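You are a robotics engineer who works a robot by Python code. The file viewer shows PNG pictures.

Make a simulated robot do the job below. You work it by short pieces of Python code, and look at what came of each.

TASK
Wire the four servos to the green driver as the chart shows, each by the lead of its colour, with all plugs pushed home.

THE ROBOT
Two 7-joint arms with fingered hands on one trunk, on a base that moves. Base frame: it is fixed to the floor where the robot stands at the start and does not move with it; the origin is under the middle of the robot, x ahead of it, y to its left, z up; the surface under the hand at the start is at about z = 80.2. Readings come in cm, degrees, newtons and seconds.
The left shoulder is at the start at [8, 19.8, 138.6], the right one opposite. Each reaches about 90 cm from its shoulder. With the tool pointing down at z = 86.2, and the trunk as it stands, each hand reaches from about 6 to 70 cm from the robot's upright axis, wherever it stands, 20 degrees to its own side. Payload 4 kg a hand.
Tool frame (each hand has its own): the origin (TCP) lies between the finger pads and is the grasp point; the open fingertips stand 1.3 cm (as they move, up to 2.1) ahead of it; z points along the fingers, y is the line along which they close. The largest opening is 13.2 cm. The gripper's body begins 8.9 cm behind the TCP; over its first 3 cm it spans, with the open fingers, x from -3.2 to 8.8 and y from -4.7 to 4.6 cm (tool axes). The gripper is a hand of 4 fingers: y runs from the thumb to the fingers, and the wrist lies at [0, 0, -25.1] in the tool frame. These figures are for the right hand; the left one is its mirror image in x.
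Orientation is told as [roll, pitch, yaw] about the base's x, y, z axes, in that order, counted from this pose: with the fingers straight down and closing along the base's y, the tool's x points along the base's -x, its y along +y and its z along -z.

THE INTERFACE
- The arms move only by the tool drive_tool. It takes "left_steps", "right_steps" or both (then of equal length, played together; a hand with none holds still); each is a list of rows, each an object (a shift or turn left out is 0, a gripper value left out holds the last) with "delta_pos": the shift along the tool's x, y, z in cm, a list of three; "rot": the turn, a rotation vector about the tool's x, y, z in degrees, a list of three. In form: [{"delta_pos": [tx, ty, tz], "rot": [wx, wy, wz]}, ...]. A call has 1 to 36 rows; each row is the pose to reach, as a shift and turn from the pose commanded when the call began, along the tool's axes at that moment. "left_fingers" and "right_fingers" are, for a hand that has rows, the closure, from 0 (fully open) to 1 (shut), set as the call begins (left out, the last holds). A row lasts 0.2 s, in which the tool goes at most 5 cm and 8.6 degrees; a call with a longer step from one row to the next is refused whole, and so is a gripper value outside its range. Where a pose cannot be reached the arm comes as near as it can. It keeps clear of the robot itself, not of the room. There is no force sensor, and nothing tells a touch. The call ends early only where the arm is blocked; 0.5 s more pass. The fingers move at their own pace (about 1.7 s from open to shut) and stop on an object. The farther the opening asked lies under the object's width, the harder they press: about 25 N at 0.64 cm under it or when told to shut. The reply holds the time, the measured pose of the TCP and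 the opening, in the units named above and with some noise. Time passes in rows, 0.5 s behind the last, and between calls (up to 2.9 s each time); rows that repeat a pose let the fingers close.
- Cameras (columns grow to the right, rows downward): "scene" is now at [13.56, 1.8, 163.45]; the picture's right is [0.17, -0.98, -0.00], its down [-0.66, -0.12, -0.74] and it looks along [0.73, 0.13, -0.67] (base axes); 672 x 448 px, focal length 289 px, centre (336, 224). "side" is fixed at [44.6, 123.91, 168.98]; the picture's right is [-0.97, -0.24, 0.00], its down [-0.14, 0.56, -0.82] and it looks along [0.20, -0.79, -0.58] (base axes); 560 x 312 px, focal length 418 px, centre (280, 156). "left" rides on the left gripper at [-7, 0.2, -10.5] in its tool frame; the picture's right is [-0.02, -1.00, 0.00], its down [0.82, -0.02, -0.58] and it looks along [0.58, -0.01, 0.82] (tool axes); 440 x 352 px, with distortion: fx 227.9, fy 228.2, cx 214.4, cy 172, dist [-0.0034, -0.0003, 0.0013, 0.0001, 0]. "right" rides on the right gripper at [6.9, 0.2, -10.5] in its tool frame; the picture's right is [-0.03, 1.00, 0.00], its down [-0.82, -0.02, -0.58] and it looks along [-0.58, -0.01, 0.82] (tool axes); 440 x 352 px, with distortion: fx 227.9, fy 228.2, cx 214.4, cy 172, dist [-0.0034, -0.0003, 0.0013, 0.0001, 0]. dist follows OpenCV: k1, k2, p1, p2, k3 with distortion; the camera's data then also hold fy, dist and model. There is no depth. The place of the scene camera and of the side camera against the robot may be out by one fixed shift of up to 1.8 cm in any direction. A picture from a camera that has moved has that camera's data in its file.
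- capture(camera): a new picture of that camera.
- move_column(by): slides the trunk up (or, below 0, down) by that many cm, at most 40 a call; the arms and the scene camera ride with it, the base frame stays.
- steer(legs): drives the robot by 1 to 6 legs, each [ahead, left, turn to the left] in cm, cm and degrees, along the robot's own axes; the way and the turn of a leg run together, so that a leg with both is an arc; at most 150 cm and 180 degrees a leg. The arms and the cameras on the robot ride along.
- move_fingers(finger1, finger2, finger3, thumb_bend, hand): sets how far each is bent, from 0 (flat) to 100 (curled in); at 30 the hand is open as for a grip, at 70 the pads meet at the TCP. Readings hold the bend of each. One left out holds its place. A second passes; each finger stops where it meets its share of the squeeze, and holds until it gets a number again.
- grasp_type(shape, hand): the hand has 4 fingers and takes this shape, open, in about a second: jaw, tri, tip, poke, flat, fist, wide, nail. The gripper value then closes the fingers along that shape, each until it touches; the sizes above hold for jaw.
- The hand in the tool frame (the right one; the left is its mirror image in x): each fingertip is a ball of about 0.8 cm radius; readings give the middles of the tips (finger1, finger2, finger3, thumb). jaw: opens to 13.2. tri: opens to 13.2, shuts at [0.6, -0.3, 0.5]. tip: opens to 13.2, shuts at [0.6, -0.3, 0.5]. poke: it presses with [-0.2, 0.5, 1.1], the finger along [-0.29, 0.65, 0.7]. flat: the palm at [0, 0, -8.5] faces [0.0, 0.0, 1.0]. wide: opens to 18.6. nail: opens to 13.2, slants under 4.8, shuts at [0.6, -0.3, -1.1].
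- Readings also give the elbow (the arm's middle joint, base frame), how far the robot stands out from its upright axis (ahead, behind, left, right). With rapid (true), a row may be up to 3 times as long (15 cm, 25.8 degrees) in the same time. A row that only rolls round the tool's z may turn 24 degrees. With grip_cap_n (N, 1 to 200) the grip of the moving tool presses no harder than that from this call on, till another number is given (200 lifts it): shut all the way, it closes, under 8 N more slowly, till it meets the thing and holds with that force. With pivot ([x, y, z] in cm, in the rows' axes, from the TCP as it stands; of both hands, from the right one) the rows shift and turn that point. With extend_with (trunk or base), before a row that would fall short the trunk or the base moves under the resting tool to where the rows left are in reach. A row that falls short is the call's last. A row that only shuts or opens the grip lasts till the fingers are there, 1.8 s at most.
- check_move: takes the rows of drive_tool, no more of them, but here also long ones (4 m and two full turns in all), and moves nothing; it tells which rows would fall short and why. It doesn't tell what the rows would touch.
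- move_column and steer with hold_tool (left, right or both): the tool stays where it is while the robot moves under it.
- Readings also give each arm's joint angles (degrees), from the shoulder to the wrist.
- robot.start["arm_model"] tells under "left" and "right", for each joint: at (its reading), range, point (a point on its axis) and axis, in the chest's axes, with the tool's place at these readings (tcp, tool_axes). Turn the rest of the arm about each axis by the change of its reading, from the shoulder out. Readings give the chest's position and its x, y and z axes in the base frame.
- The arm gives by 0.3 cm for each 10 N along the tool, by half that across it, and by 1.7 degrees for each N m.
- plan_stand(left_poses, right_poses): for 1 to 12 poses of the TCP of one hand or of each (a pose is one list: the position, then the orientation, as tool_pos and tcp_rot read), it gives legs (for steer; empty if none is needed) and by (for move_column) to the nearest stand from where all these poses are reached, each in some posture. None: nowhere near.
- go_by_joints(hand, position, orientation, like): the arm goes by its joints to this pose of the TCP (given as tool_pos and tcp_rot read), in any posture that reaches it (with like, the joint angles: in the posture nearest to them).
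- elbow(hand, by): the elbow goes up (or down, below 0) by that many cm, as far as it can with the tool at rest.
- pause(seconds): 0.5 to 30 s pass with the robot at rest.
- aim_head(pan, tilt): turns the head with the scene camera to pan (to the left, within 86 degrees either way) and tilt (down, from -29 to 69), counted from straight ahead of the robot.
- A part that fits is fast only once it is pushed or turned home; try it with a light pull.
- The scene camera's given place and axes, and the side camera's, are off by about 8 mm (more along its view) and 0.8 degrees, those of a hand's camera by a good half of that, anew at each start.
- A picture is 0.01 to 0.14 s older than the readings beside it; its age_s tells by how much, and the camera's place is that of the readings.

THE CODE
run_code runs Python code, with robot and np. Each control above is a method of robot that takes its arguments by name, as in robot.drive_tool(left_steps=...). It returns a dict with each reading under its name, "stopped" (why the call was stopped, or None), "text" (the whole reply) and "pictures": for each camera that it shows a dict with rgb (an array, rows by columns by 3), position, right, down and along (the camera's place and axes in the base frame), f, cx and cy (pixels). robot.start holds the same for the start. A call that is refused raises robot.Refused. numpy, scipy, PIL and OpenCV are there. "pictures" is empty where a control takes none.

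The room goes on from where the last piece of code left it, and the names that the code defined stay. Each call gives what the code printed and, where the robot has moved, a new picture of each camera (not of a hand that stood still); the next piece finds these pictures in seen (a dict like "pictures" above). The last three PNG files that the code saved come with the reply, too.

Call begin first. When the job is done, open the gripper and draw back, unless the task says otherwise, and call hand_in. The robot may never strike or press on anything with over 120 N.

Request:
begin()

```text
The code runs in /workdir/runs/start0.
time: 0.0
left_tool_pos: [36.18, 14.0, 104.26]
left_tcp_rot: [0.0, -0.1, 0.0]
left_opening: 13.18
left_shape: jaw
left_bend: [30.0, 30.0, 30.0, 30.0]
left_fingertips: [[-1.82, 7.4, 0.41], [1.86, 7.42, 0.51], [1.84, -7.34, 0.47], [-1.85, -7.33, 0.57]]
left_joint angles: [-11.4, -54.7, 95.1, 77.5, 106.5, 163.1, -152.1]
left_elbow: [7.82, 19.83, 118.34]
right_tool_pos: [49.59, -18.59, 101.59]
right_tcp_rot: [0.0, 0.0, 0.0]
right_opening: 13.2
right_shape: jaw
right_bend: [30.0, 30.0, 30.0, 30.0]
right_fingertips: [[1.81, 7.38, 0.46], [-1.8, 7.41, 0.48], [-1.79, -7.43, 0.5], [1.85, -7.32, 0.54]]
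right_joint angles: [-1.4, -10.9, 67.0, 62.0, 105.8, 163.9, 17.2]
right_elbow: [20.7, -19.47, 115.76]
trunk travel left (down, up): [-79.5, 4.5]
robot x, y, heading: [0.12, 0.05, 0.1]
stands out: [55.1, 27.5, 28.8, 27.5]
chest position: [0.31, -0.04, 138.51]
chest axes: [[1.0, 0.0, -0.0015], [0.0, 1.0, 0.0], [0.0015, 0.0, 1.0]]
head pan, tilt: [9.9, 42.1]
at 0 s; pictures: scene, right, left, side
```

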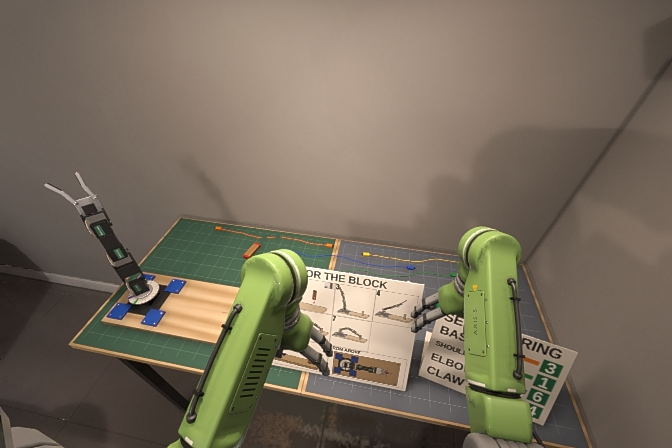

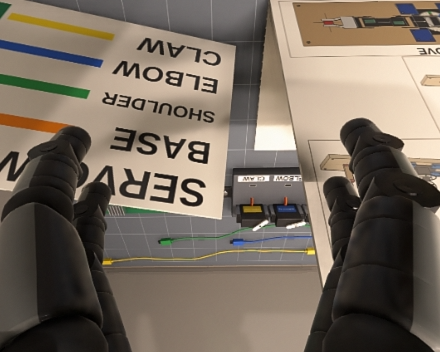

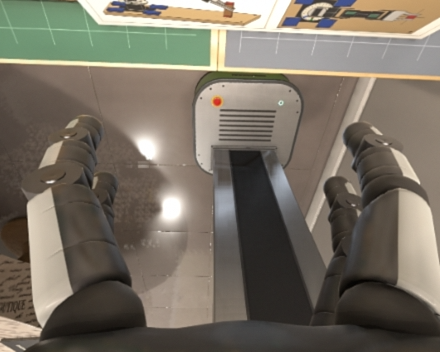

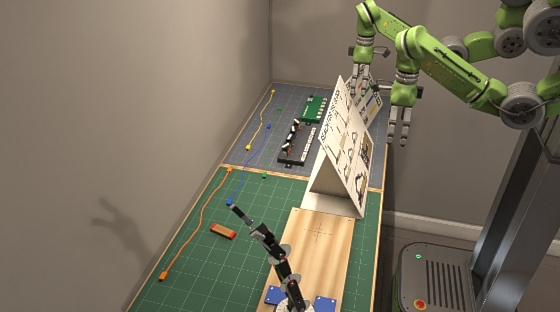

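```python
from PIL import Image
import cv2, json
S=robot.start
print(S.keys())
for k,v in S['pictures'].items():
    print(k,{a:b for a,b in v.items() if a!='rgb'})
def up(rgb,name,box=None,s=3):
    im=Image.fromarray(np.asarray(rgb).astype(np.uint8))
    if box: im=im.crop(box)
    im=im.resize((int(im.width*s),int(im.height*s)),Image.LANCZOS); im.save(name)
up(S['pictures']['scene']['rgb'],'a.png',(40,150,620,448),2.6)
up(S['pictures']['side']['rgb'],'b.png',(130,40,430,312),4)
up(S['pictures']['right']['rgb'],'c.png',None,3)
print(S['arm_model'])
```

```text
dict_keys(['stopped', 'text', 'time', 'left_tool_pos', 'left_tcp_rot', 'left_opening', 'left_shape', 'left_bend', 'left_fingertips', 'left_joint angles', 'left_elbow', 'right_tool_pos', 'right_tcp_rot', 'right_opening', 'right_shape', 'right_bend', 'right_fingertips', 'right_joint angles', 'right_elbow', 'trunk travel left (down, up)', 'robot x, y, heading', 'stands out', 'chest position', 'chest axes', 'head pan, tilt', 'pictures', 'arm_model'])
scene {'position': array([ 13.56,   1.8 , 163.45]), 'right': array([ 1.724e-01, -9.850e-01, -3.000e-04]), 'down': array([-0.6609, -0.1155, -0.7415]), 'along': array([ 0.7304,  0.1281, -0.6709]), 'f': 288.7, 'cx': 336.0, 'cy': 224.0, 'age_s': 0.034}
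right {'position': array([ 42.61, -18.6 , 112.15]), 'right': array([ 2.600e-02,  9.997e-01, -1.000e-04]), 'down': array([ 0.8162, -0.0212,  0.5773]), 'along': array([ 0.5772, -0.0151, -0.8165]), 'f': 227.9, 'cx': 214.4, 'cy': 172.0, 'fy': 228.2, 'dist': array([-0.0034, -0.0003,  0.0013,  0.0001,  0.    ]), 'model': 'radial', 'age_s': 0.041}
left {'position': array([ 43.16,  14.4 , 114.9 ]), 'right': array([ 2.520e-02, -9.997e-01, -1.000e-04]), 'down': array([-0.816 , -0.0206,  0.5776]), 'along': array([-0.5774, -0.0145, -0.8163]), 'f': 227.9, 'cx': 214.4, 'cy': 172.0, 'fy': 228.2, 'dist': array([-0.0034, -0.0003,  0.0013,  0.0001,  0.    ]), 'model': 'radial', 'age_s': 0.034}
side {'position': array([ 44.6 , 123.91, 168.98]), 'right': array([-0.9707, -0.2402,  0.    ]), 'down': array([-0.1386,  0.56  , -0.8168]), 'along': array([ 0.1962, -0.7929, -0.5769]), 'f': 417.5, 'cx': 280.0, 'cy': 156.0, 'age_s': 0.043}
{'left': {'at': [-11.39, -54.74, 95.13, 77.53, 106.54, 163.06, -152.09], 'range': [[-107.0, 107.0], [-66.0, 124.0], [-26.0, 95.0], [2.0, 147.0], [-164.0, 164.0], [-164.0, 164.0], [-172.0, 172.0]], 'point': [[7.78, 19.76, 10.03], [7.79, 19.76, 0.02], [-5.64, 22.47, -9.69], [7.74, 19.78, -20.13], [17.85, 17.74, -18.72], [35.8, 14.12, -8.98], [35.82, 14.12, -15.98]], 'axis': [[-0.0015, 0.0, 1.0], [-0.1975, -0.9803, -0.0003], [-0.1975, -0.9803, -0.0003], [-0.1975, -0.9803, -0.0003], [-0.8655, 0.1744, -0.4696], [-0.7664, 0.4056, 0.4981], [-0.0029, -0.0004, 1.0]], 'slides': [False, False, False, False, False, False, False], 'tcp': [35.88, 14.13, -34.12], 'tool_axes': [[-1.0, 0.0007, -0.0029], [0.0007, 1.0, 0.0004], [0.0029, 0.0004, -1.0]]}, 'right': {'at': [-1.42, -10.91, 67.01, 61.99, 105.79, 163.9, 17.21], 'range': [[-107.0, 107.0], [-66.0, 124.0], [-26.0, 95.0], [2.0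, 147.0], [-164.0, 164.0], [-164.0, 164.0], [-172.0, 172.0]], 'point': [[7.78, -19.75, 10.03], [7.79, -19.75, 0.03], [4.64, -19.83, -16.47], [20.59, -19.43, -22.82], [30.9, -19.18, -21.39], [49.18, -18.72, -11.59], [49.2, -18.72, -18.59]], 'axis': [[0.0015, 0.0, -1.0], [0.0248, -0.9997, 0.0001], [0.0248, -0.9997, 0.0001], [0.0248, -0.9997, 0.0001], [0.8812, 0.0219, 0.4722], [0.8283, 0.2562, -0.4983], [0.0022, 0.0, -1.0]], 'slides': [False, False, False, False, False, False, False], 'tcp': [49.24, -18.72, -36.72], 'tool_axes': [[-1.0, 0.0, -0.0022], [0.0, 1.0, 0.0], [0.0022, 0.0, -1.0]]}}
at 0 s; pictures: a.png, b.png, c.png
```

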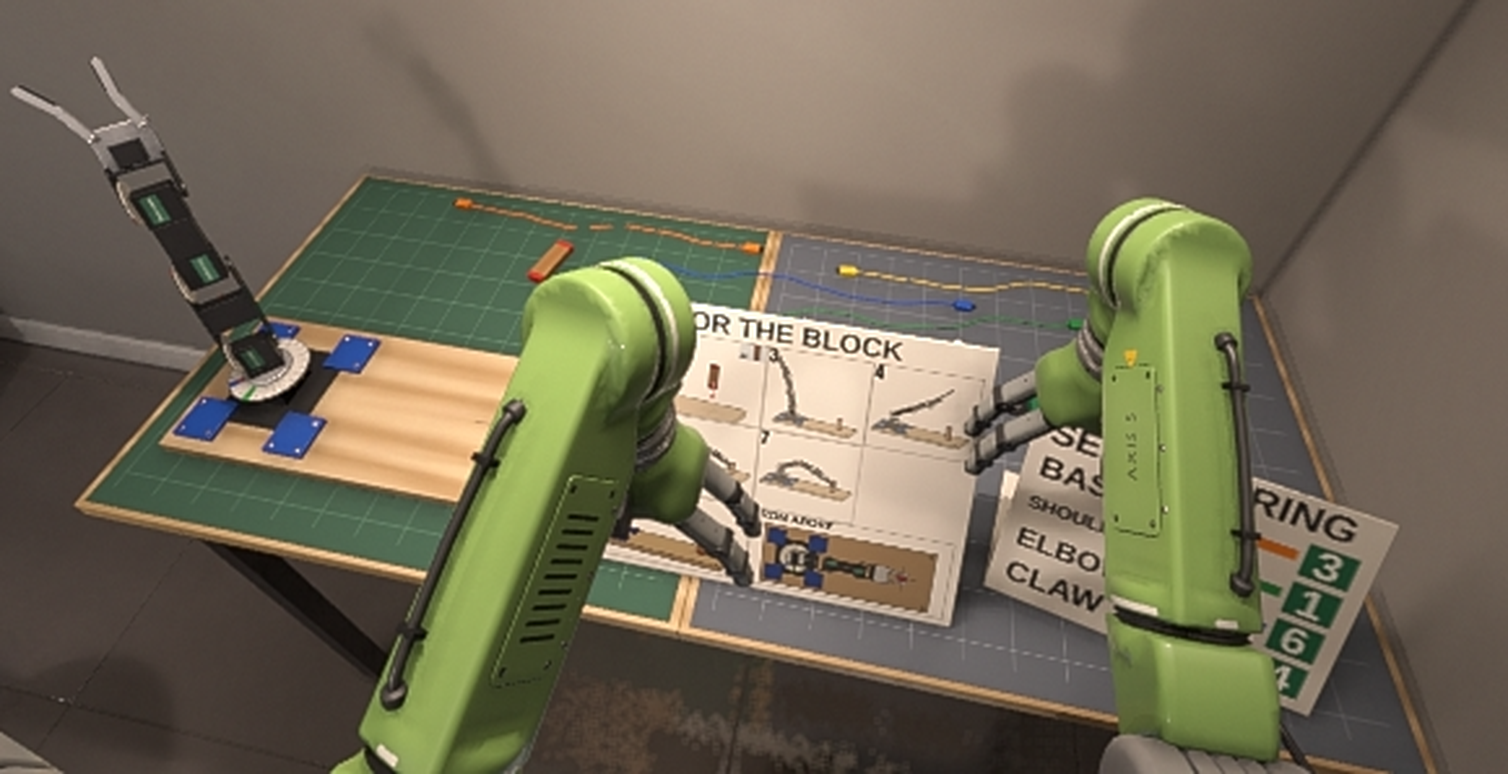

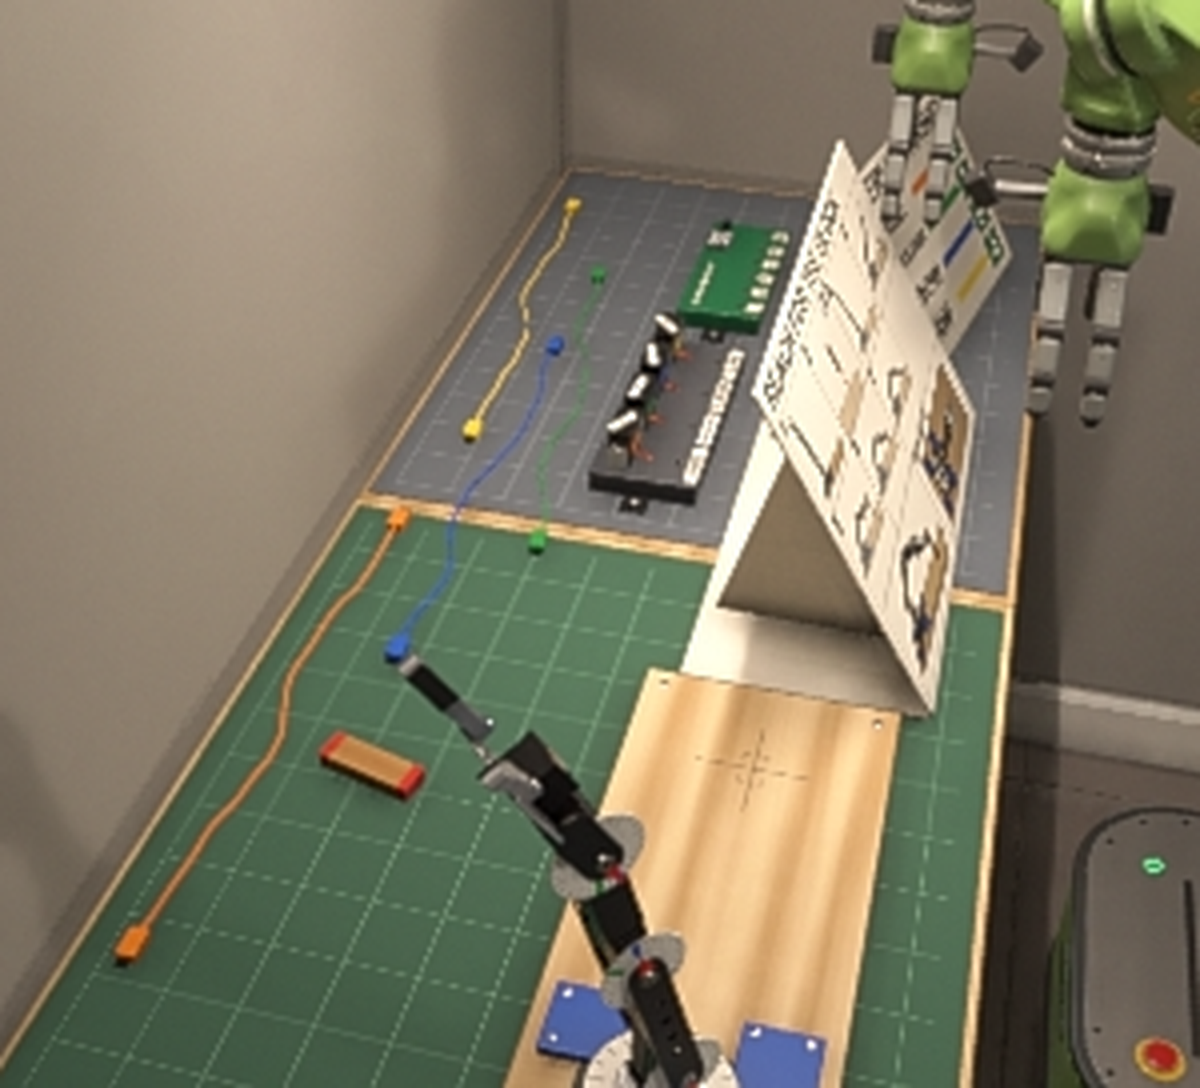

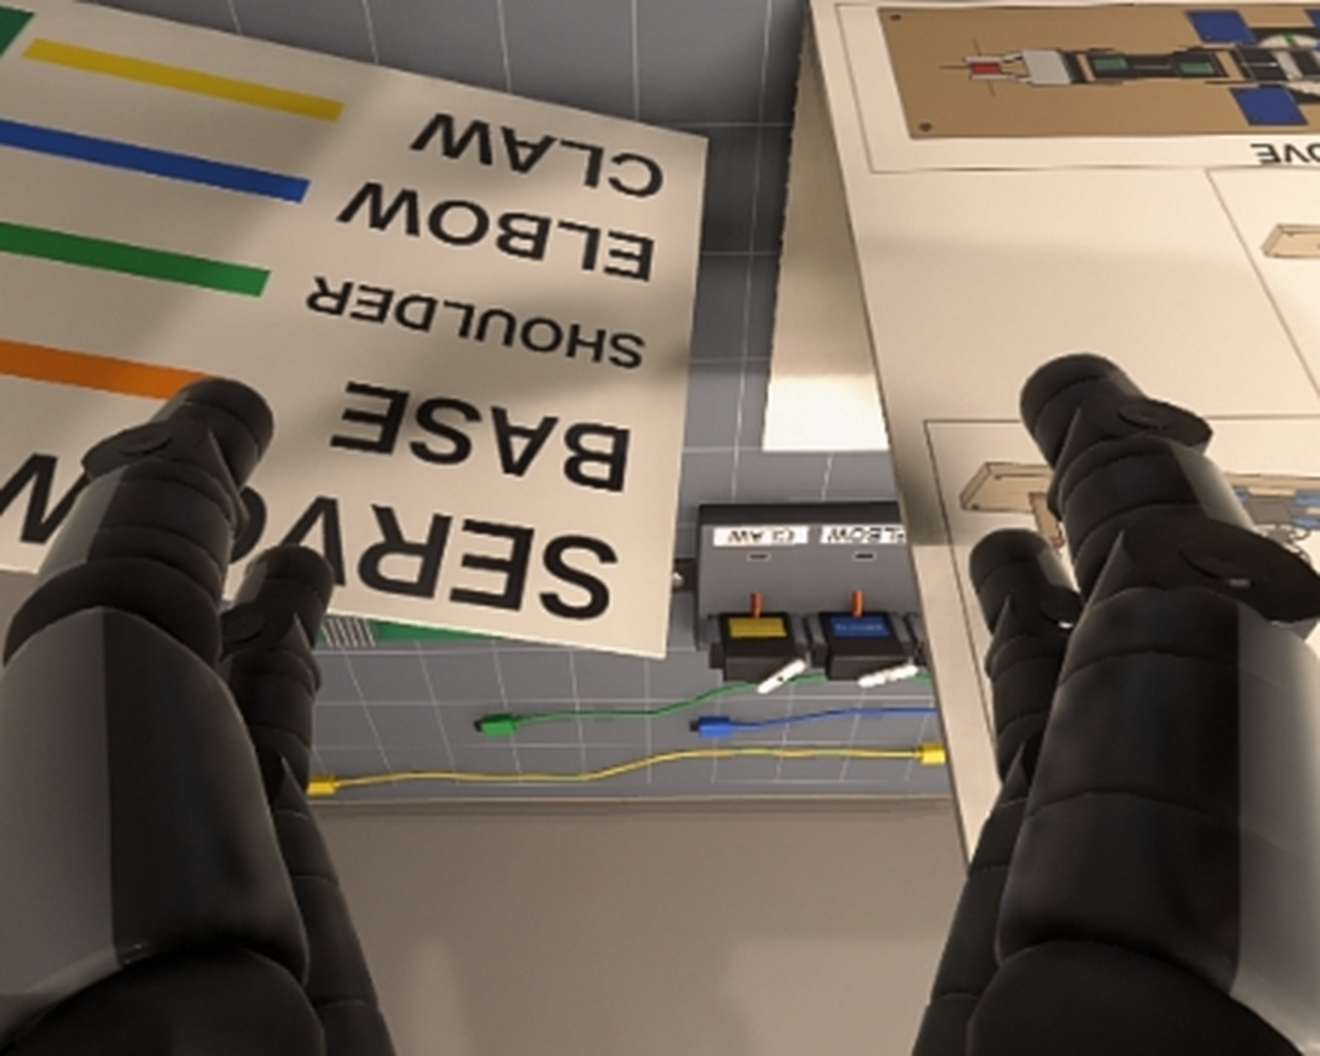

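```python
import time
from scipy.spatial.transform import Rotation as Rot
np.set_printoptions(precision=2,suppress=True,linewidth=160)
def ray(p,u,v):
    fx=p['f']; fy=p.get('fy',fx)
    x=(u-p['cx'])/fx; y=(v-p['cy'])/fy
    if 'dist' in p:
        K=np.array([[fx,0,p['cx']],[0,fy,p['cy']],[0,0,1.]])
        x,y=cv2.undistortPoints(np.array([[[u,v]]],float),K,np.array(p['dist'],float))[0,0]
    d=x*np.array(p['right'])+y*np.array(p['down'])+np.array(p['along'])
    return np.array(p['position'],float),d/np.linalg.norm(d)
def onz(p,u,v,z=80.2):
    o,d=ray(p,u,v); return o+d*(z-o[2])/d[2]
def proj(p,X):
    X=np.atleast_2d(np.array(X,float))-np.array(p['position'])
    c=np.stack([X@np.array(p['right']),X@np.array(p['down']),X@np.array(p['along'])],1)
    fx=p['f']; fy=p.get('fy',fx)
    K=np.array([[fx,0,p['cx']],[0,fy,p['cy']],[0,0,1.]])
    uv,_=cv2.projectPoints(c,np.zeros(3),np.zeros(3),K,np.array(p.get('dist',np.zeros(5)),float))
    return uv[:,0].squeeze()
def tri(obs):
    A=np.zeros((3,3));b=np.zeros(3)
    for p,u,v in obs:
        o,d=ray(p,u,v); M=np.eye(3)-np.outer(d,d); A+=M;b+=M@o
    X=np.linalg.solve(A,b)
    return X,[np.round(proj(p,X)-np.array([u,v]),1).tolist() for p,u,v in obs]
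P=S['pictures']
sc=lambda u,v:(P['scene'],40+u/2.6,150+v/2.6)
sd=lambda u,v:(P['side'],130+u/4,40+v/4)
rt=lambda u,v:(P['right'],u/3,v/3)
for n,o in dict(orL=sc(462,203),orR=sc(752,247),yelL=sc(847,270),bluR=sc(963,305),grR=sc(1075,324),tFL=sc(78,507),tBL=sc(366,176),tBR=sc(1257,295),tFm=sc(683,633),chFR=sc(950,626),ch2FL=sc(985,585),ch2FR=sc(1310,715)).items(): print('scene',n,onz(*o))
for n,o in dict(orL=sd(132,942),orR=sd(399,518),yelL=sd(471,430),yelR=sd(572,205),bluL=sd(397,648),bluR=sd(555,345),grL=sd(537,541),grR=sd(598,274),srvBL=sd(590,490),srvFL=sd(695,503),drvBL=sd(680,325),drvFL=sd(757,333),drvBR=sd(712,228),chFL=sd(935,713),chBL=sd(682,668),tBR=sd(568,172)).items(): print('side',n,onz(*o))
for n,o in dict(grR=rt(497,725),bluR=rt(713,725),yelL=rt(932,753),yelR=rt(320,785),chBR=rt(764,449),srvFR=rt(700,503)).items(): print('right',n,onz(*o))
print('chart top right',tri([sc(998,349),sd(840,142)]))
print('chart2 top left',tri([sd(897,130),rt(665,658)]))
```

```text
scene orL [93.04 66.58 80.2 ]
scene orR [91.46 18.2  80.2 ]
scene yelL [89.27  3.42 80.2 ]
scene bluR [ 85.47 -13.42  80.2 ]
scene grR [ 84.72 -28.64  80.2 ]
scene tFL [38.55 85.55 80.2 ]
scene tBL [96.51 85.78 80.2 ]
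scene tBR [ 94.61 -55.03  80.2 ]
scene tFm [37.84 14.89 80.2 ]
scene chFR [ 43.1  -11.48  80.2 ]
scene ch2FL [ 47.7 -15.1  80.2]
scene ch2FR [ 41.21 -44.58  80.2 ]
side orL [91.53 62.   80.2 ]
side orR [90.   14.15 80.2 ]
side yelL [88.02 -0.6  80.2 ]
side yelR [ 90.74 -48.77  80.2 ]
side bluL [84.39 30.46 80.2 ]
side bluR [ 84.35 -17.52  80.2 ]
side grL [77.31 14.41 80.2 ]
side grR [ 83.7  -33.17  80.2 ]
side srvBL [74.69  6.05 80.2 ]
side srvFL [65.12  5.71 80.2 ]
side drvBL [ 72.73 -24.55  80.2 ]
side drvFL [ 64.65 -24.87  80.2 ]
side drvBR [ 73.59 -46.96  80.2 ]
side chFL [42.16 27.65 80.2 ]
side chBL [61.87 27.31 80.2 ]
side tBR [ 93.49 -57.34  80.2 ]
right grR [ 83.55 -30.34  80.2 ]
right bluR [ 83.96 -14.59  80.2 ]
right yelL [87.69  2.11 80.2 ]
right yelR [ 90.57 -45.48  80.2 ]
right chBR [ 60.98 -12.61  80.2 ]
right srvFR [ 64.38 -15.96  80.2 ]
chart top right (array([ 56.64, -11.27, 108.35]), [[0.0, -0.1], [0.0, 0.1]])
chart2 top left (array([ 51.48, -18.82, 105.61]), [[2.0, 3.0], [-7.1, 28.4]])
at 0 s; pictures: none, as the robot has not moved
```

```python
R0=np.diag([-1.,1.,-1.])
def rpy2R(rpy): return Rot.from_euler('xyz',rpy,degrees=True).as_matrix()@R0
def R2rpy(R): return Rot.from_matrix(R@R0.T).as_euler('xyz',degrees=True)
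last=dict(S)
def upd(r):
    global last
    last=dict(last); last.update({k:v for k,v in r.items() if k!='pictures'}); return r
def meas(h,r=None):
    r=r or last
    return np.array(r[h+'_tool_pos'],float), rpy2R(r[h+'_tcp_rot'])
def show(r=None,hs=('left','right')):
    r=r or last
    print('t',r['time'],'stopped',r.get('stopped'),'base',r['robot x, y, heading'],'chest',r['chest position'])
    for h in hs: print(' ',h,r[h+'_tool_pos'],r[h+'_tcp_rot'],'open',r[h+'_opening'],'elb',r[h+'_elbow'],'q',r[h+'_joint angles'])
def interp(p0,Ra,p1,Rb,n):
    w=Rot.from_matrix(Ra.T@Rb).as_rotvec()
    return [(p0+(p1-p0)*i/n, Ra@Rot.from_rotvec(w*i/n).as_matrix()) for i in range(1,n+1)]
def nsteps(p0,Ra,p1,Rb,v=3.,w=6.):
    return max(1,int(np.ceil(max(np.linalg.norm(p1-p0)/v,np.degrees(Rot.from_matrix(Ra.T@Rb).magnitude())/w)-1e-9)))
def torows(p0,Ra,poses):
    return [{'delta_pos':(Ra.T@(p-p0)).tolist(),'rot':Rot.from_matrix(Ra.T@R).as_rotvec(degrees=True).tolist()} for p,R in poses]
r=upd(robot.move_column(by=4.4)); print(r['text'])
for h,tgt in (('left',[38,20,118]),('right',[46,-19,118])):
    p,R=meas(h); t=np.array(tgt,float)
    rows=torows(p,R,interp(p,R,t,R,6))
    c=robot.check_move(**{h+'_steps':rows}); print(c['text'])
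```

```text
time: 1.2
left_tool_pos: [36.26, 14.06, 108.58]
left_tcp_rot: [0.0, 0.0, 0.0]
left_opening: 13.18
left_shape: jaw
left_bend: [30.0, 30.0, 30.0, 30.0]
left_fingertips: [[-1.82, 7.4, 0.41], [1.86, 7.42, 0.51], [1.84, -7.34, 0.47], [-1.85, -7.33, 0.57]]
left_joint angles: [-11.4, -55.2, 96.1, 76.9, 106.9, 162.7, -151.8]
left_elbow: [8.21, 19.61, 122.62]
right_tool_pos: [49.55, -18.66, 106.12]
right_tcp_rot: [0.0, 0.1, 0.0]
right_opening: 13.2
right_shape: jaw
right_bend: [30.0, 30.0, 30.0, 30.0]
right_fingertips: [[1.81, 7.38, 0.46], [-1.8, 7.41, 0.48], [-1.79, -7.43, 0.5], [1.85, -7.32, 0.54]]
right_joint angles: [-1.4, -11.1, 68.0, 61.3, 105.6, 164.1, 17.0]
right_elbow: [20.64, -19.43, 119.77]
trunk travel left (down, up): [-83.9, 0.1]
robot x, y, heading: [0.12, 0.05, 0.1]
stands out: [55.2, 27.5, 28.8, 27.5]
chest position: [0.4, 0.04, 142.56]
chest axes: [[1.0, 0.0, -0.0017], [0.0, 1.0, 0.0001], [0.0017, -0.0001, 1.0]]
head pan, tilt: [9.9, 42.1]
left hand would fall short: row 1, 2, 3, 4, 5, 6 (row 1: joint 3, 6 at its end (1 is at the shoulder); short by 1.6 cm and 0.0 degrees; no clear posture reaches the last pose from here; it does with the base -14.1 cm ahead and 14.1 to the left; it does with the tool turned by [21.0, -21.0, 0.0] degrees about the base axes; with extend_with the robot looks for a place from which the rows are in reach)
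left fingertips at the last pose, as now bent (base frame): [[39.6, 27.5, 117.7], [36.0, 27.5, 117.7], [36.0, 12.7, 117.7], [39.6, 12.7, 117.7]]
right hand would fall short: row 4, 5, 6 (row 4: joint 3, 6 at its end (1 is at the shoulder); short by 2.0 cm and 0.0 degrees; no clear posture reaches the last pose from here; it does with the base -7.1 cm ahead and 7.1 to the left; it does with the tool turned by [0.0, -15.0, 0.0] degrees about the base axes; with extend_with the robot looks for a place from which the rows are in reach)
right fingertips at the last pose, as now bent (base frame): [[44.1, -11.7, 117.5], [47.7, -11.7, 117.5], [47.7, -26.5, 117.5], [44.1, -26.5, 117.5]]
at 1 s; pictures: scene, right, left, side
```

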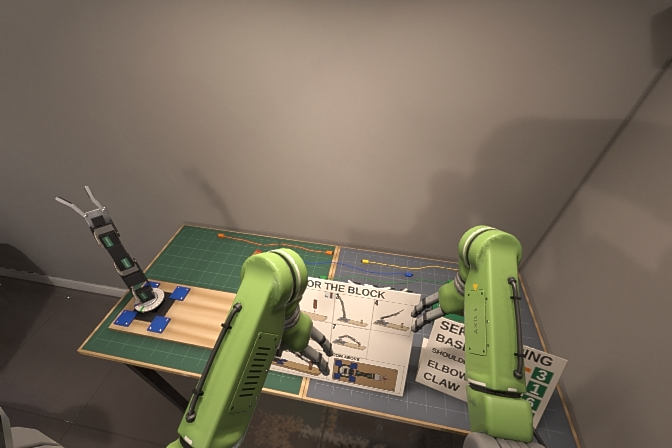

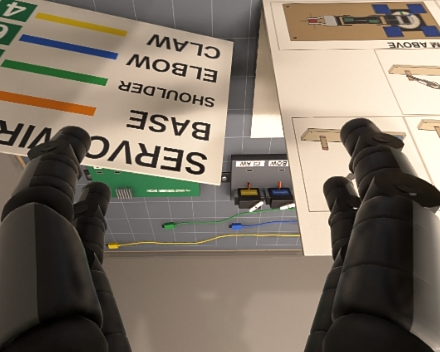

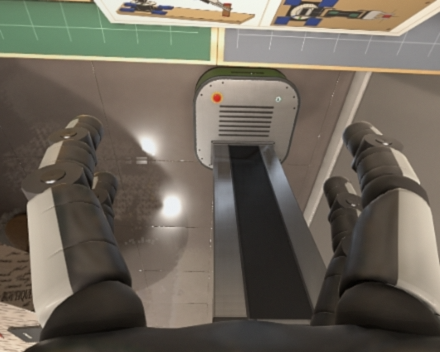

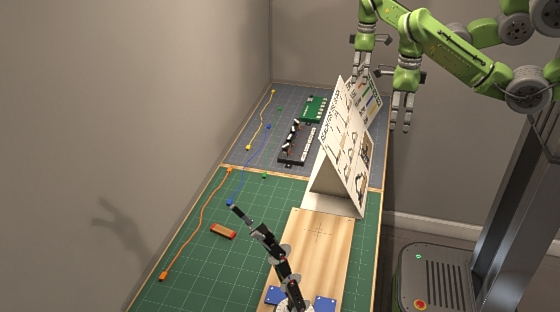

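```python
AM=S['arm_model']
def fk(h,q,chest=None,axes=None):
    m=AM[h]; T=np.eye(4); pts=[]
    for i in range(7):
        a=np.array(m['axis'][i]); a=a/np.linalg.norm(a); pt=np.array(m['point'][i])
        pts.append(T[:3,:3]@pt+T[:3,3])
        Ri=Rot.from_rotvec(a*np.radians(q[i]-m['at'][i])).as_matrix()
        Ti=np.eye(4);Ti[:3,:3]=Ri;Ti[:3,3]=pt-Ri@pt
        T=T@Ti
    p=T[:3,:3]@np.array(m['tcp'])+T[:3,3]; R=T[:3,:3]@np.array(m['tool_axes']).T
    c=np.array(last['chest position'] if chest is None else chest,float); A=np.array(last['chest axes']).T if axes is None else axes
    return A@p+c, A@R, np.array(pts)@A.T+c
for h in ('left','right'):
    p,R,pts=fk(h,last[h+'_joint angles']); print(p,R2rpy(R),last[h+'_tool_pos']); print(pts)
up(seen['side']['rgb'],'a.png',(300,0,560,200),5)
up(seen['scene']['rgb'],'b.png',(380,220,620,448),5)
up(seen['right']['rgb'],'c.png',(0,0,330,280),4)
```

```text
[ 36.24  14.15 108.55] [ 0.02 -0.04 -0.11] [36.26, 14.06, 108.58]
[[  8.2   19.8  152.58]
 [  8.19  19.8  142.57]
 [ -5.33  22.53 132.99]
 [  8.12  19.82 122.65]
 [ 18.24  17.78 124.02]
 [ 36.22  14.15 133.69]
 [ 36.23  14.15 126.69]]
[ 49.62 -18.69 106.04] [ 0.01 -0.09  0.  ] [49.55, -18.66, 106.12]
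[[  8.2  -19.71 152.57]
 [  8.19 -19.71 142.57]
 [  4.96 -19.79 126.09]
 [ 20.98 -19.39 119.94]
 [ 31.29 -19.15 121.37]
 [ 49.57 -18.69 131.17]
 [ 49.59 -18.69 124.17]]
at 1 s; pictures: a.png, b.png, c.png
```

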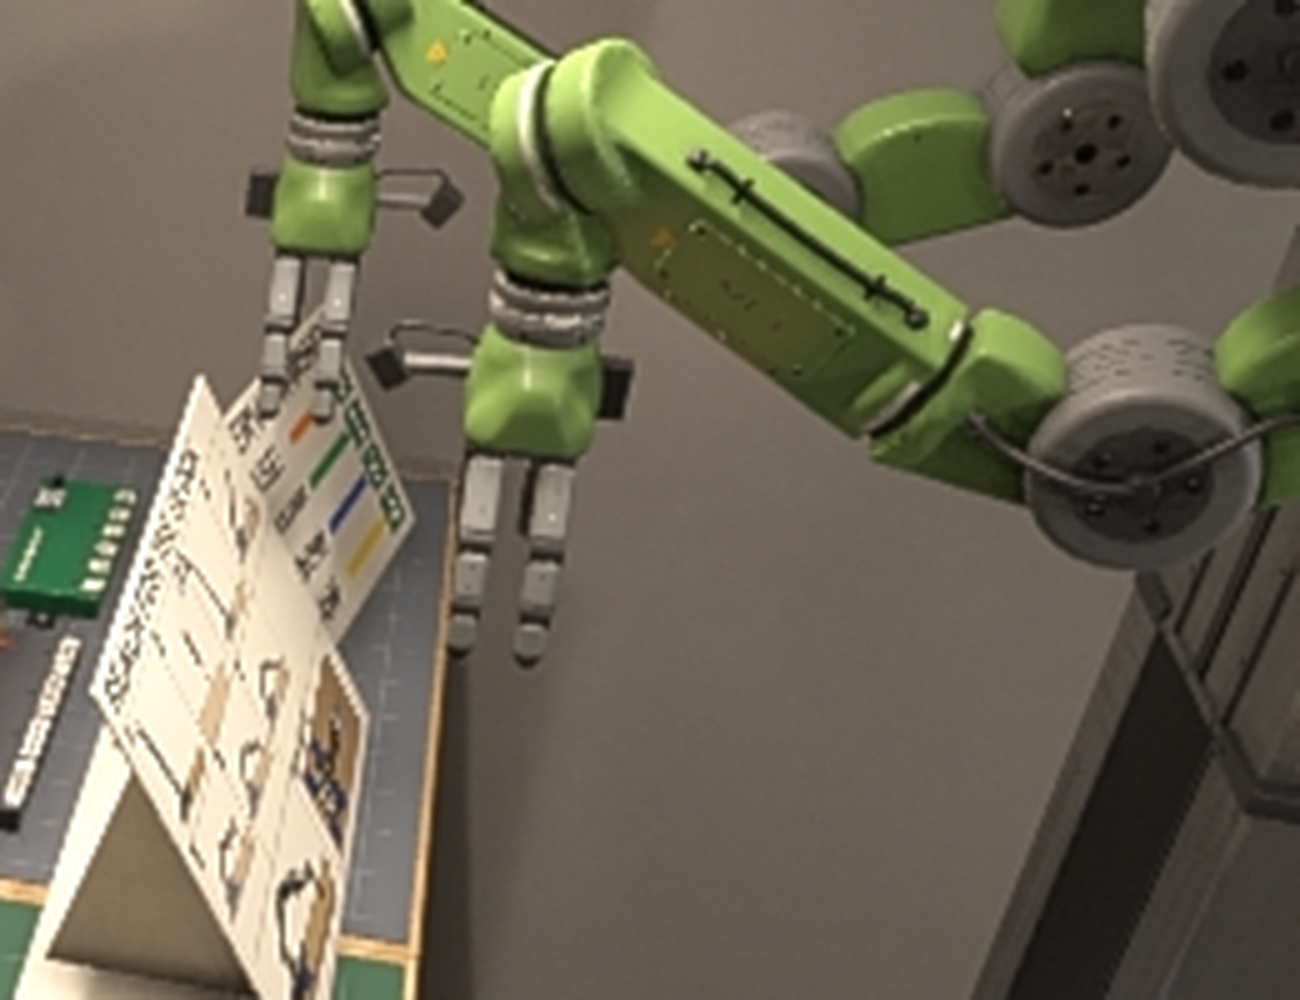

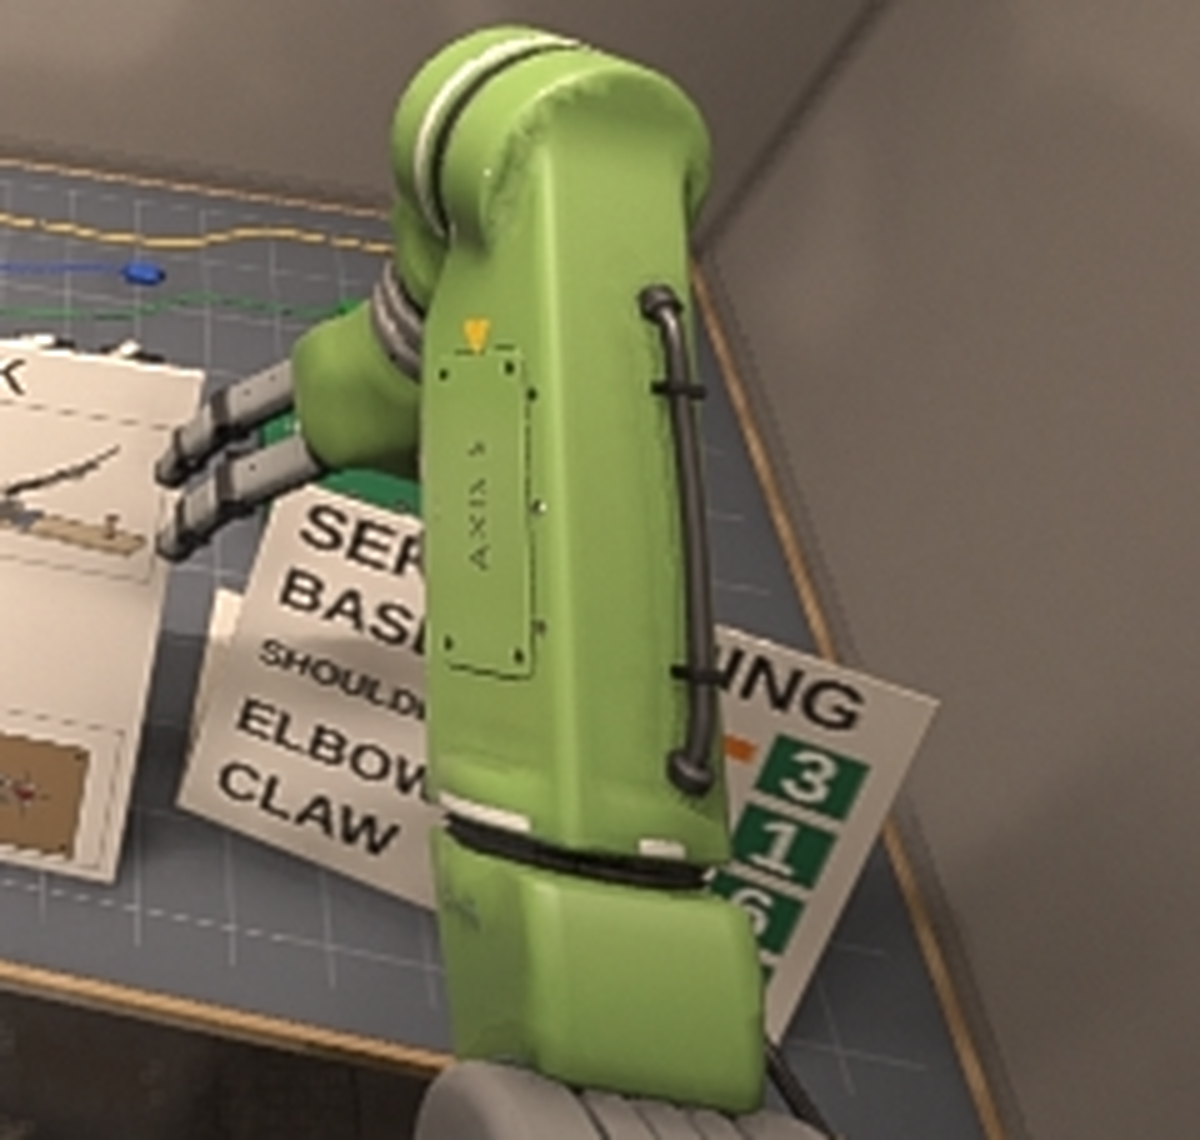

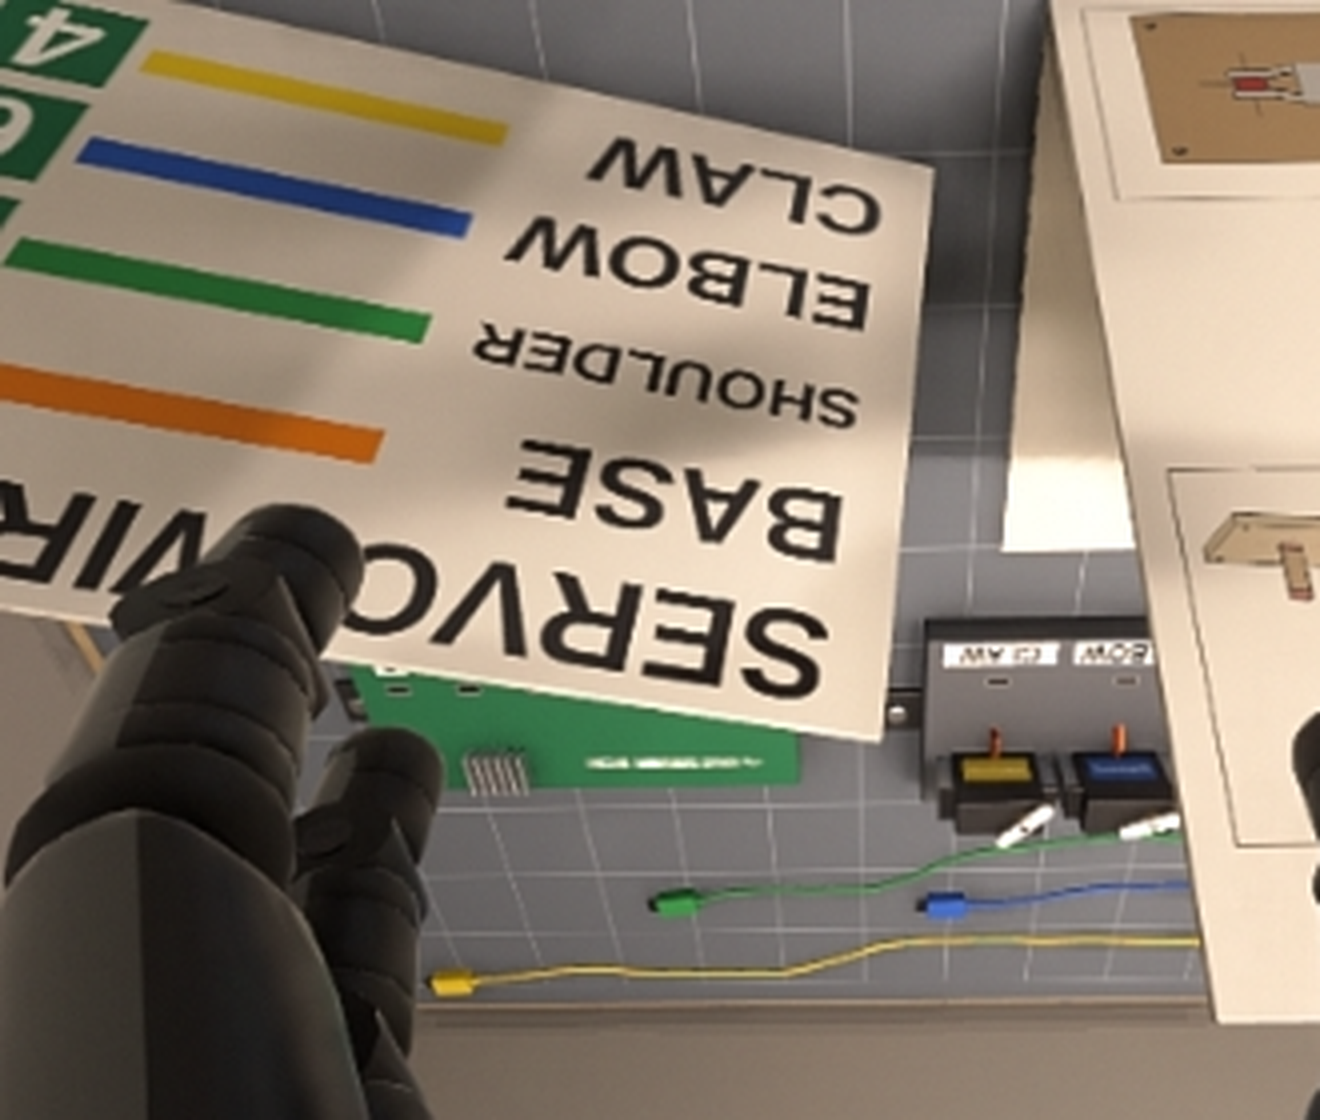

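```python
def plan(h,way,v=3.,w=6.,start=None):
    p,R=start if start is not None else meas(h); p0,Ra=p,R; poses=[]
    for (t,Rt) in way:
        t=p if t is None else np.array(t,float)
        Rt=R if Rt is None else (rpy2R(Rt) if np.ndim(Rt)==1 else Rt)
        poses+=interp(p,R,t,Rt,nsteps(p,R,t,Rt,v,w)); p,R=t,Rt
    return p0,Ra,poses
def chk(h,way,**k):
    p0,Ra,poses=plan(h,way,**k)
    if len(poses)>36:
        idx=np.unique(np.round(np.linspace(0,len(poses)-1,36)).astype(int)); poses=[poses[i] for i in idx]
    c=robot.check_move(**{h+'_steps':torows(p0,Ra,poses)}); return c['text'].split('\n')[0]
def go(h,way,v=3.,w=6.,check=True,hold=0,**kw):
    if check:
        t=chk(h,way,v=v,w=w)
        if 'fall short' in t: print('NOT MOVED:',t); return None
    p0,Ra,poses=plan(h,way,v,w); poses+= [poses[-1]]*hold
    while poses:
        part,poses=poses[:36],poses[36:]
        r=upd(robot.drive_tool(**{h+'_steps':torows(p0,Ra,part)},**kw))
        if r['stopped']: print('STOPPED',r['stopped']); return r
        p0,Ra=part[-1]
    return r
print(chk('left',[([40,18,116],[0,-30,0]),([52,18,118],[0,-35,0])]))
print(chk('right',[([50,-22,114],[0,-25,0]),([55,-32,120],[0,-40,0])]))
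r=go('left',[([40,18,116],[0,-30,0]),([52,18,118],[0,-35,0])]); show()
r=go('right',[([50,-22,114],[0,-25,0]),([55,-32,120],[0,-40,0])]); show()
```

```text
every row is in reach
every row is in reach
t 4.2 stopped None base [0.12, 0.05, 0.1] chest [0.28, -0.01, 142.41]
  left [51.82, 18.09, 118.08] [0.0, -34.8, -0.3] open 13.18 elb [14.85, 19.2, 117.72] q [-3.4, -25.8, 69.3, 96.4, 129.2, 132.9, -136.8]
  right [49.57, -18.65, 106.12] [0.0, 0.1, 0.0] open 13.2 elb [20.64, -19.43, 119.77] q [-1.4, -11.4, 68.9, 60.7, 105.2, 164.5, 16.6]
t 7.3 stopped None base [0.12, 0.05, 0.1] chest [0.22, 0.05, 142.89]
  left [51.86, 17.81, 118.07] [0.1, -34.8, -0.3] open 13.18 elb [14.92, 19.42, 117.76] q [-3.4, -25.8, 68.3, 96.9, 129.8, 131.9, -136.1]
  right [54.93, -32.05, 119.89] [0.1, -40.0, -0.1] open 13.2 elb [18.1, -23.79, 117.61] q [21.8, -12.2, 58.7, 95.0, 147.4, 129.9, 29.3]
at 7 s; pictures: scene, right, left, side
```

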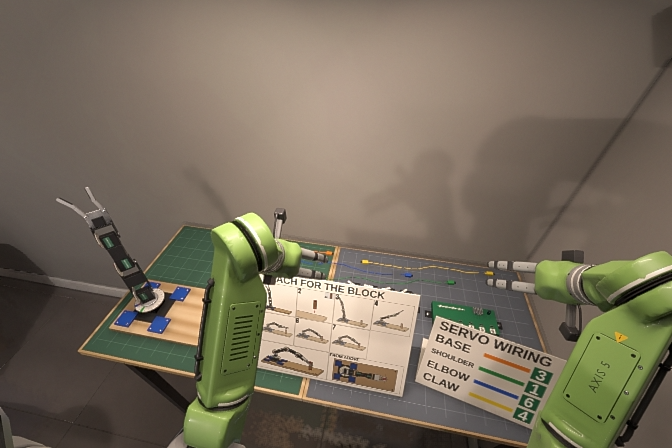

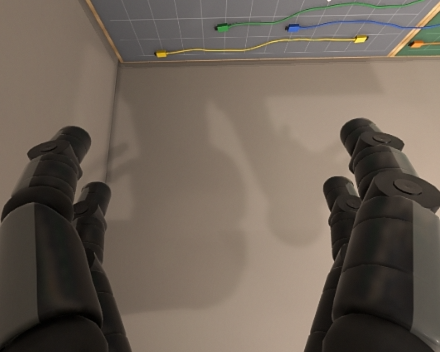

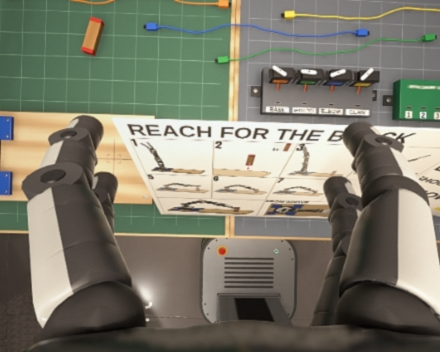

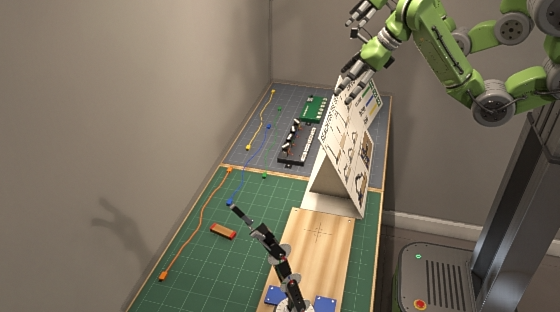

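```python
up(seen['scene']['rgb'],'a.png',(400,290,580,440),5)
def fing(h,c,n=1,**kw):
    return upd(robot.drive_tool(**{h+'_steps':[{'delta_pos':[0,0,0],'rot':[0,0,0]}]*n,h+'_fingers':c},**kw))
ims=[]
for shape in ('tip','nail'):
    r=upd(robot.grasp_type(shape=shape,hand='left')); print(shape,r['left_opening'],r['left_bend'],r['left_fingertips'])
    for c in (0.5,0.7,0.8,0.9,1.0):
        r=fing('left',c); print(c,r['left_opening'],r['left_bend'],r['left_fingertips'])
        if c==0.9:
            a=robot.capture(camera='left')['pictures']['left']; b=robot.capture(camera='scene')['pictures']['scene']; d=robot.capture(camera='side')['pictures']['side']
            ims.append(np.hstack([cv2.resize(a['rgb'],(660,528)),cv2.resize(b['rgb'][190:322,230:362],(528,528),interpolation=cv2.INTER_CUBIC),cv2.resize(d['rgb'][10:120,310:420],(528,528),interpolation=cv2.INTER_CUBIC)]))
Image.fromarray(np.vstack(ims)).save('b.png')
print(list(r['pictures'].keys()))
```

```text
tip 13.18 [30.0, 30.0, 30.0, 30.0] [[-1.82, 7.4, 0.41], [1.86, 7.42, 0.51], [1.84, -7.34, 0.47], [-1.85, -7.33, 0.57]]
0.5 6.66 [51.0, 51.0, 51.0, 49.0] [[-1.8, 3.97, 0.49], [1.82, 3.97, 0.51], [1.79, -3.97, 0.51], [-1.81, -4.22, 0.61]]
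0.7 3.38 [64.0, 64.0, 64.0, 59.0] [[-1.82, 1.9, 0.35], [1.75, 1.94, 0.33], [1.66, -1.92, 0.28], [-1.79, -2.17, 0.36]]
0.8 2.7 [63.0, 63.0, 63.0, 62.0] [[-1.8, 2.0, 0.44], [1.73, 1.97, 0.48], [1.84, -1.93, 0.53], [-1.86, -2.08, 0.48]]
0.9 1.21 [68.0, 68.0, 68.0, 66.0] [[-1.79, 1.24, 0.43], [1.78, 1.14, 0.55], [1.82, -1.13, 0.45], [-1.78, -1.29, 0.47]]
1.0 0.01 [71.0, 71.0, 71.0, 70.0] [[-1.81, 0.62, 0.57], [1.85, 0.52, 0.59], [1.78, -0.49, 0.61], [-1.8, -0.54, 0.44]]
nail 12.27 [31.0, 32.0, 32.0, 33.0] [[-1.76, 7.03, 0.65], [1.83, 6.99, 0.69], [1.8, -7.02, 0.61], [-1.79, -7.2, 0.55]]
0.5 6.62 [53.0, 53.0, 53.0, 46.0] [[-1.79, 3.67, 0.05], [1.75, 3.65, 0.13], [1.79, -3.73, 0.11], [-1.86, -3.99, 0.3]]
0.7 3.72 [64.0, 64.0, 64.0, 46.0] [[-1.81, 2.54, -1.07], [1.82, 2.55, -1.05], [1.78, -2.63, -1.12], [-1.81, -2.79, -1.1]]
0.8 2.57 [69.0, 69.0, 69.0, 52.0] [[-1.8, 1.93, -1.08], [1.81, 1.92, -1.18], [1.83, -1.9, -1.16], [-1.77, -2.06, -0.99]]
0.9 1.32 [72.0, 72.0, 72.0, 56.0] [[-1.81, 1.29, -1.07], [1.82, 1.35, -1.1], [1.84, -1.36, -1.12], [-1.8, -1.48, -1.07]]
1.0 0.0 [76.0, 76.0, 76.0, 86.0] [[-1.8, 0.46, -1.12], [1.82, 0.53, -1.24], [1.76, -0.6, -1.17], [-1.81, -0.57, -1.09]]
[]
at 22 s; pictures: scene, left, side, a.png, b.png
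```

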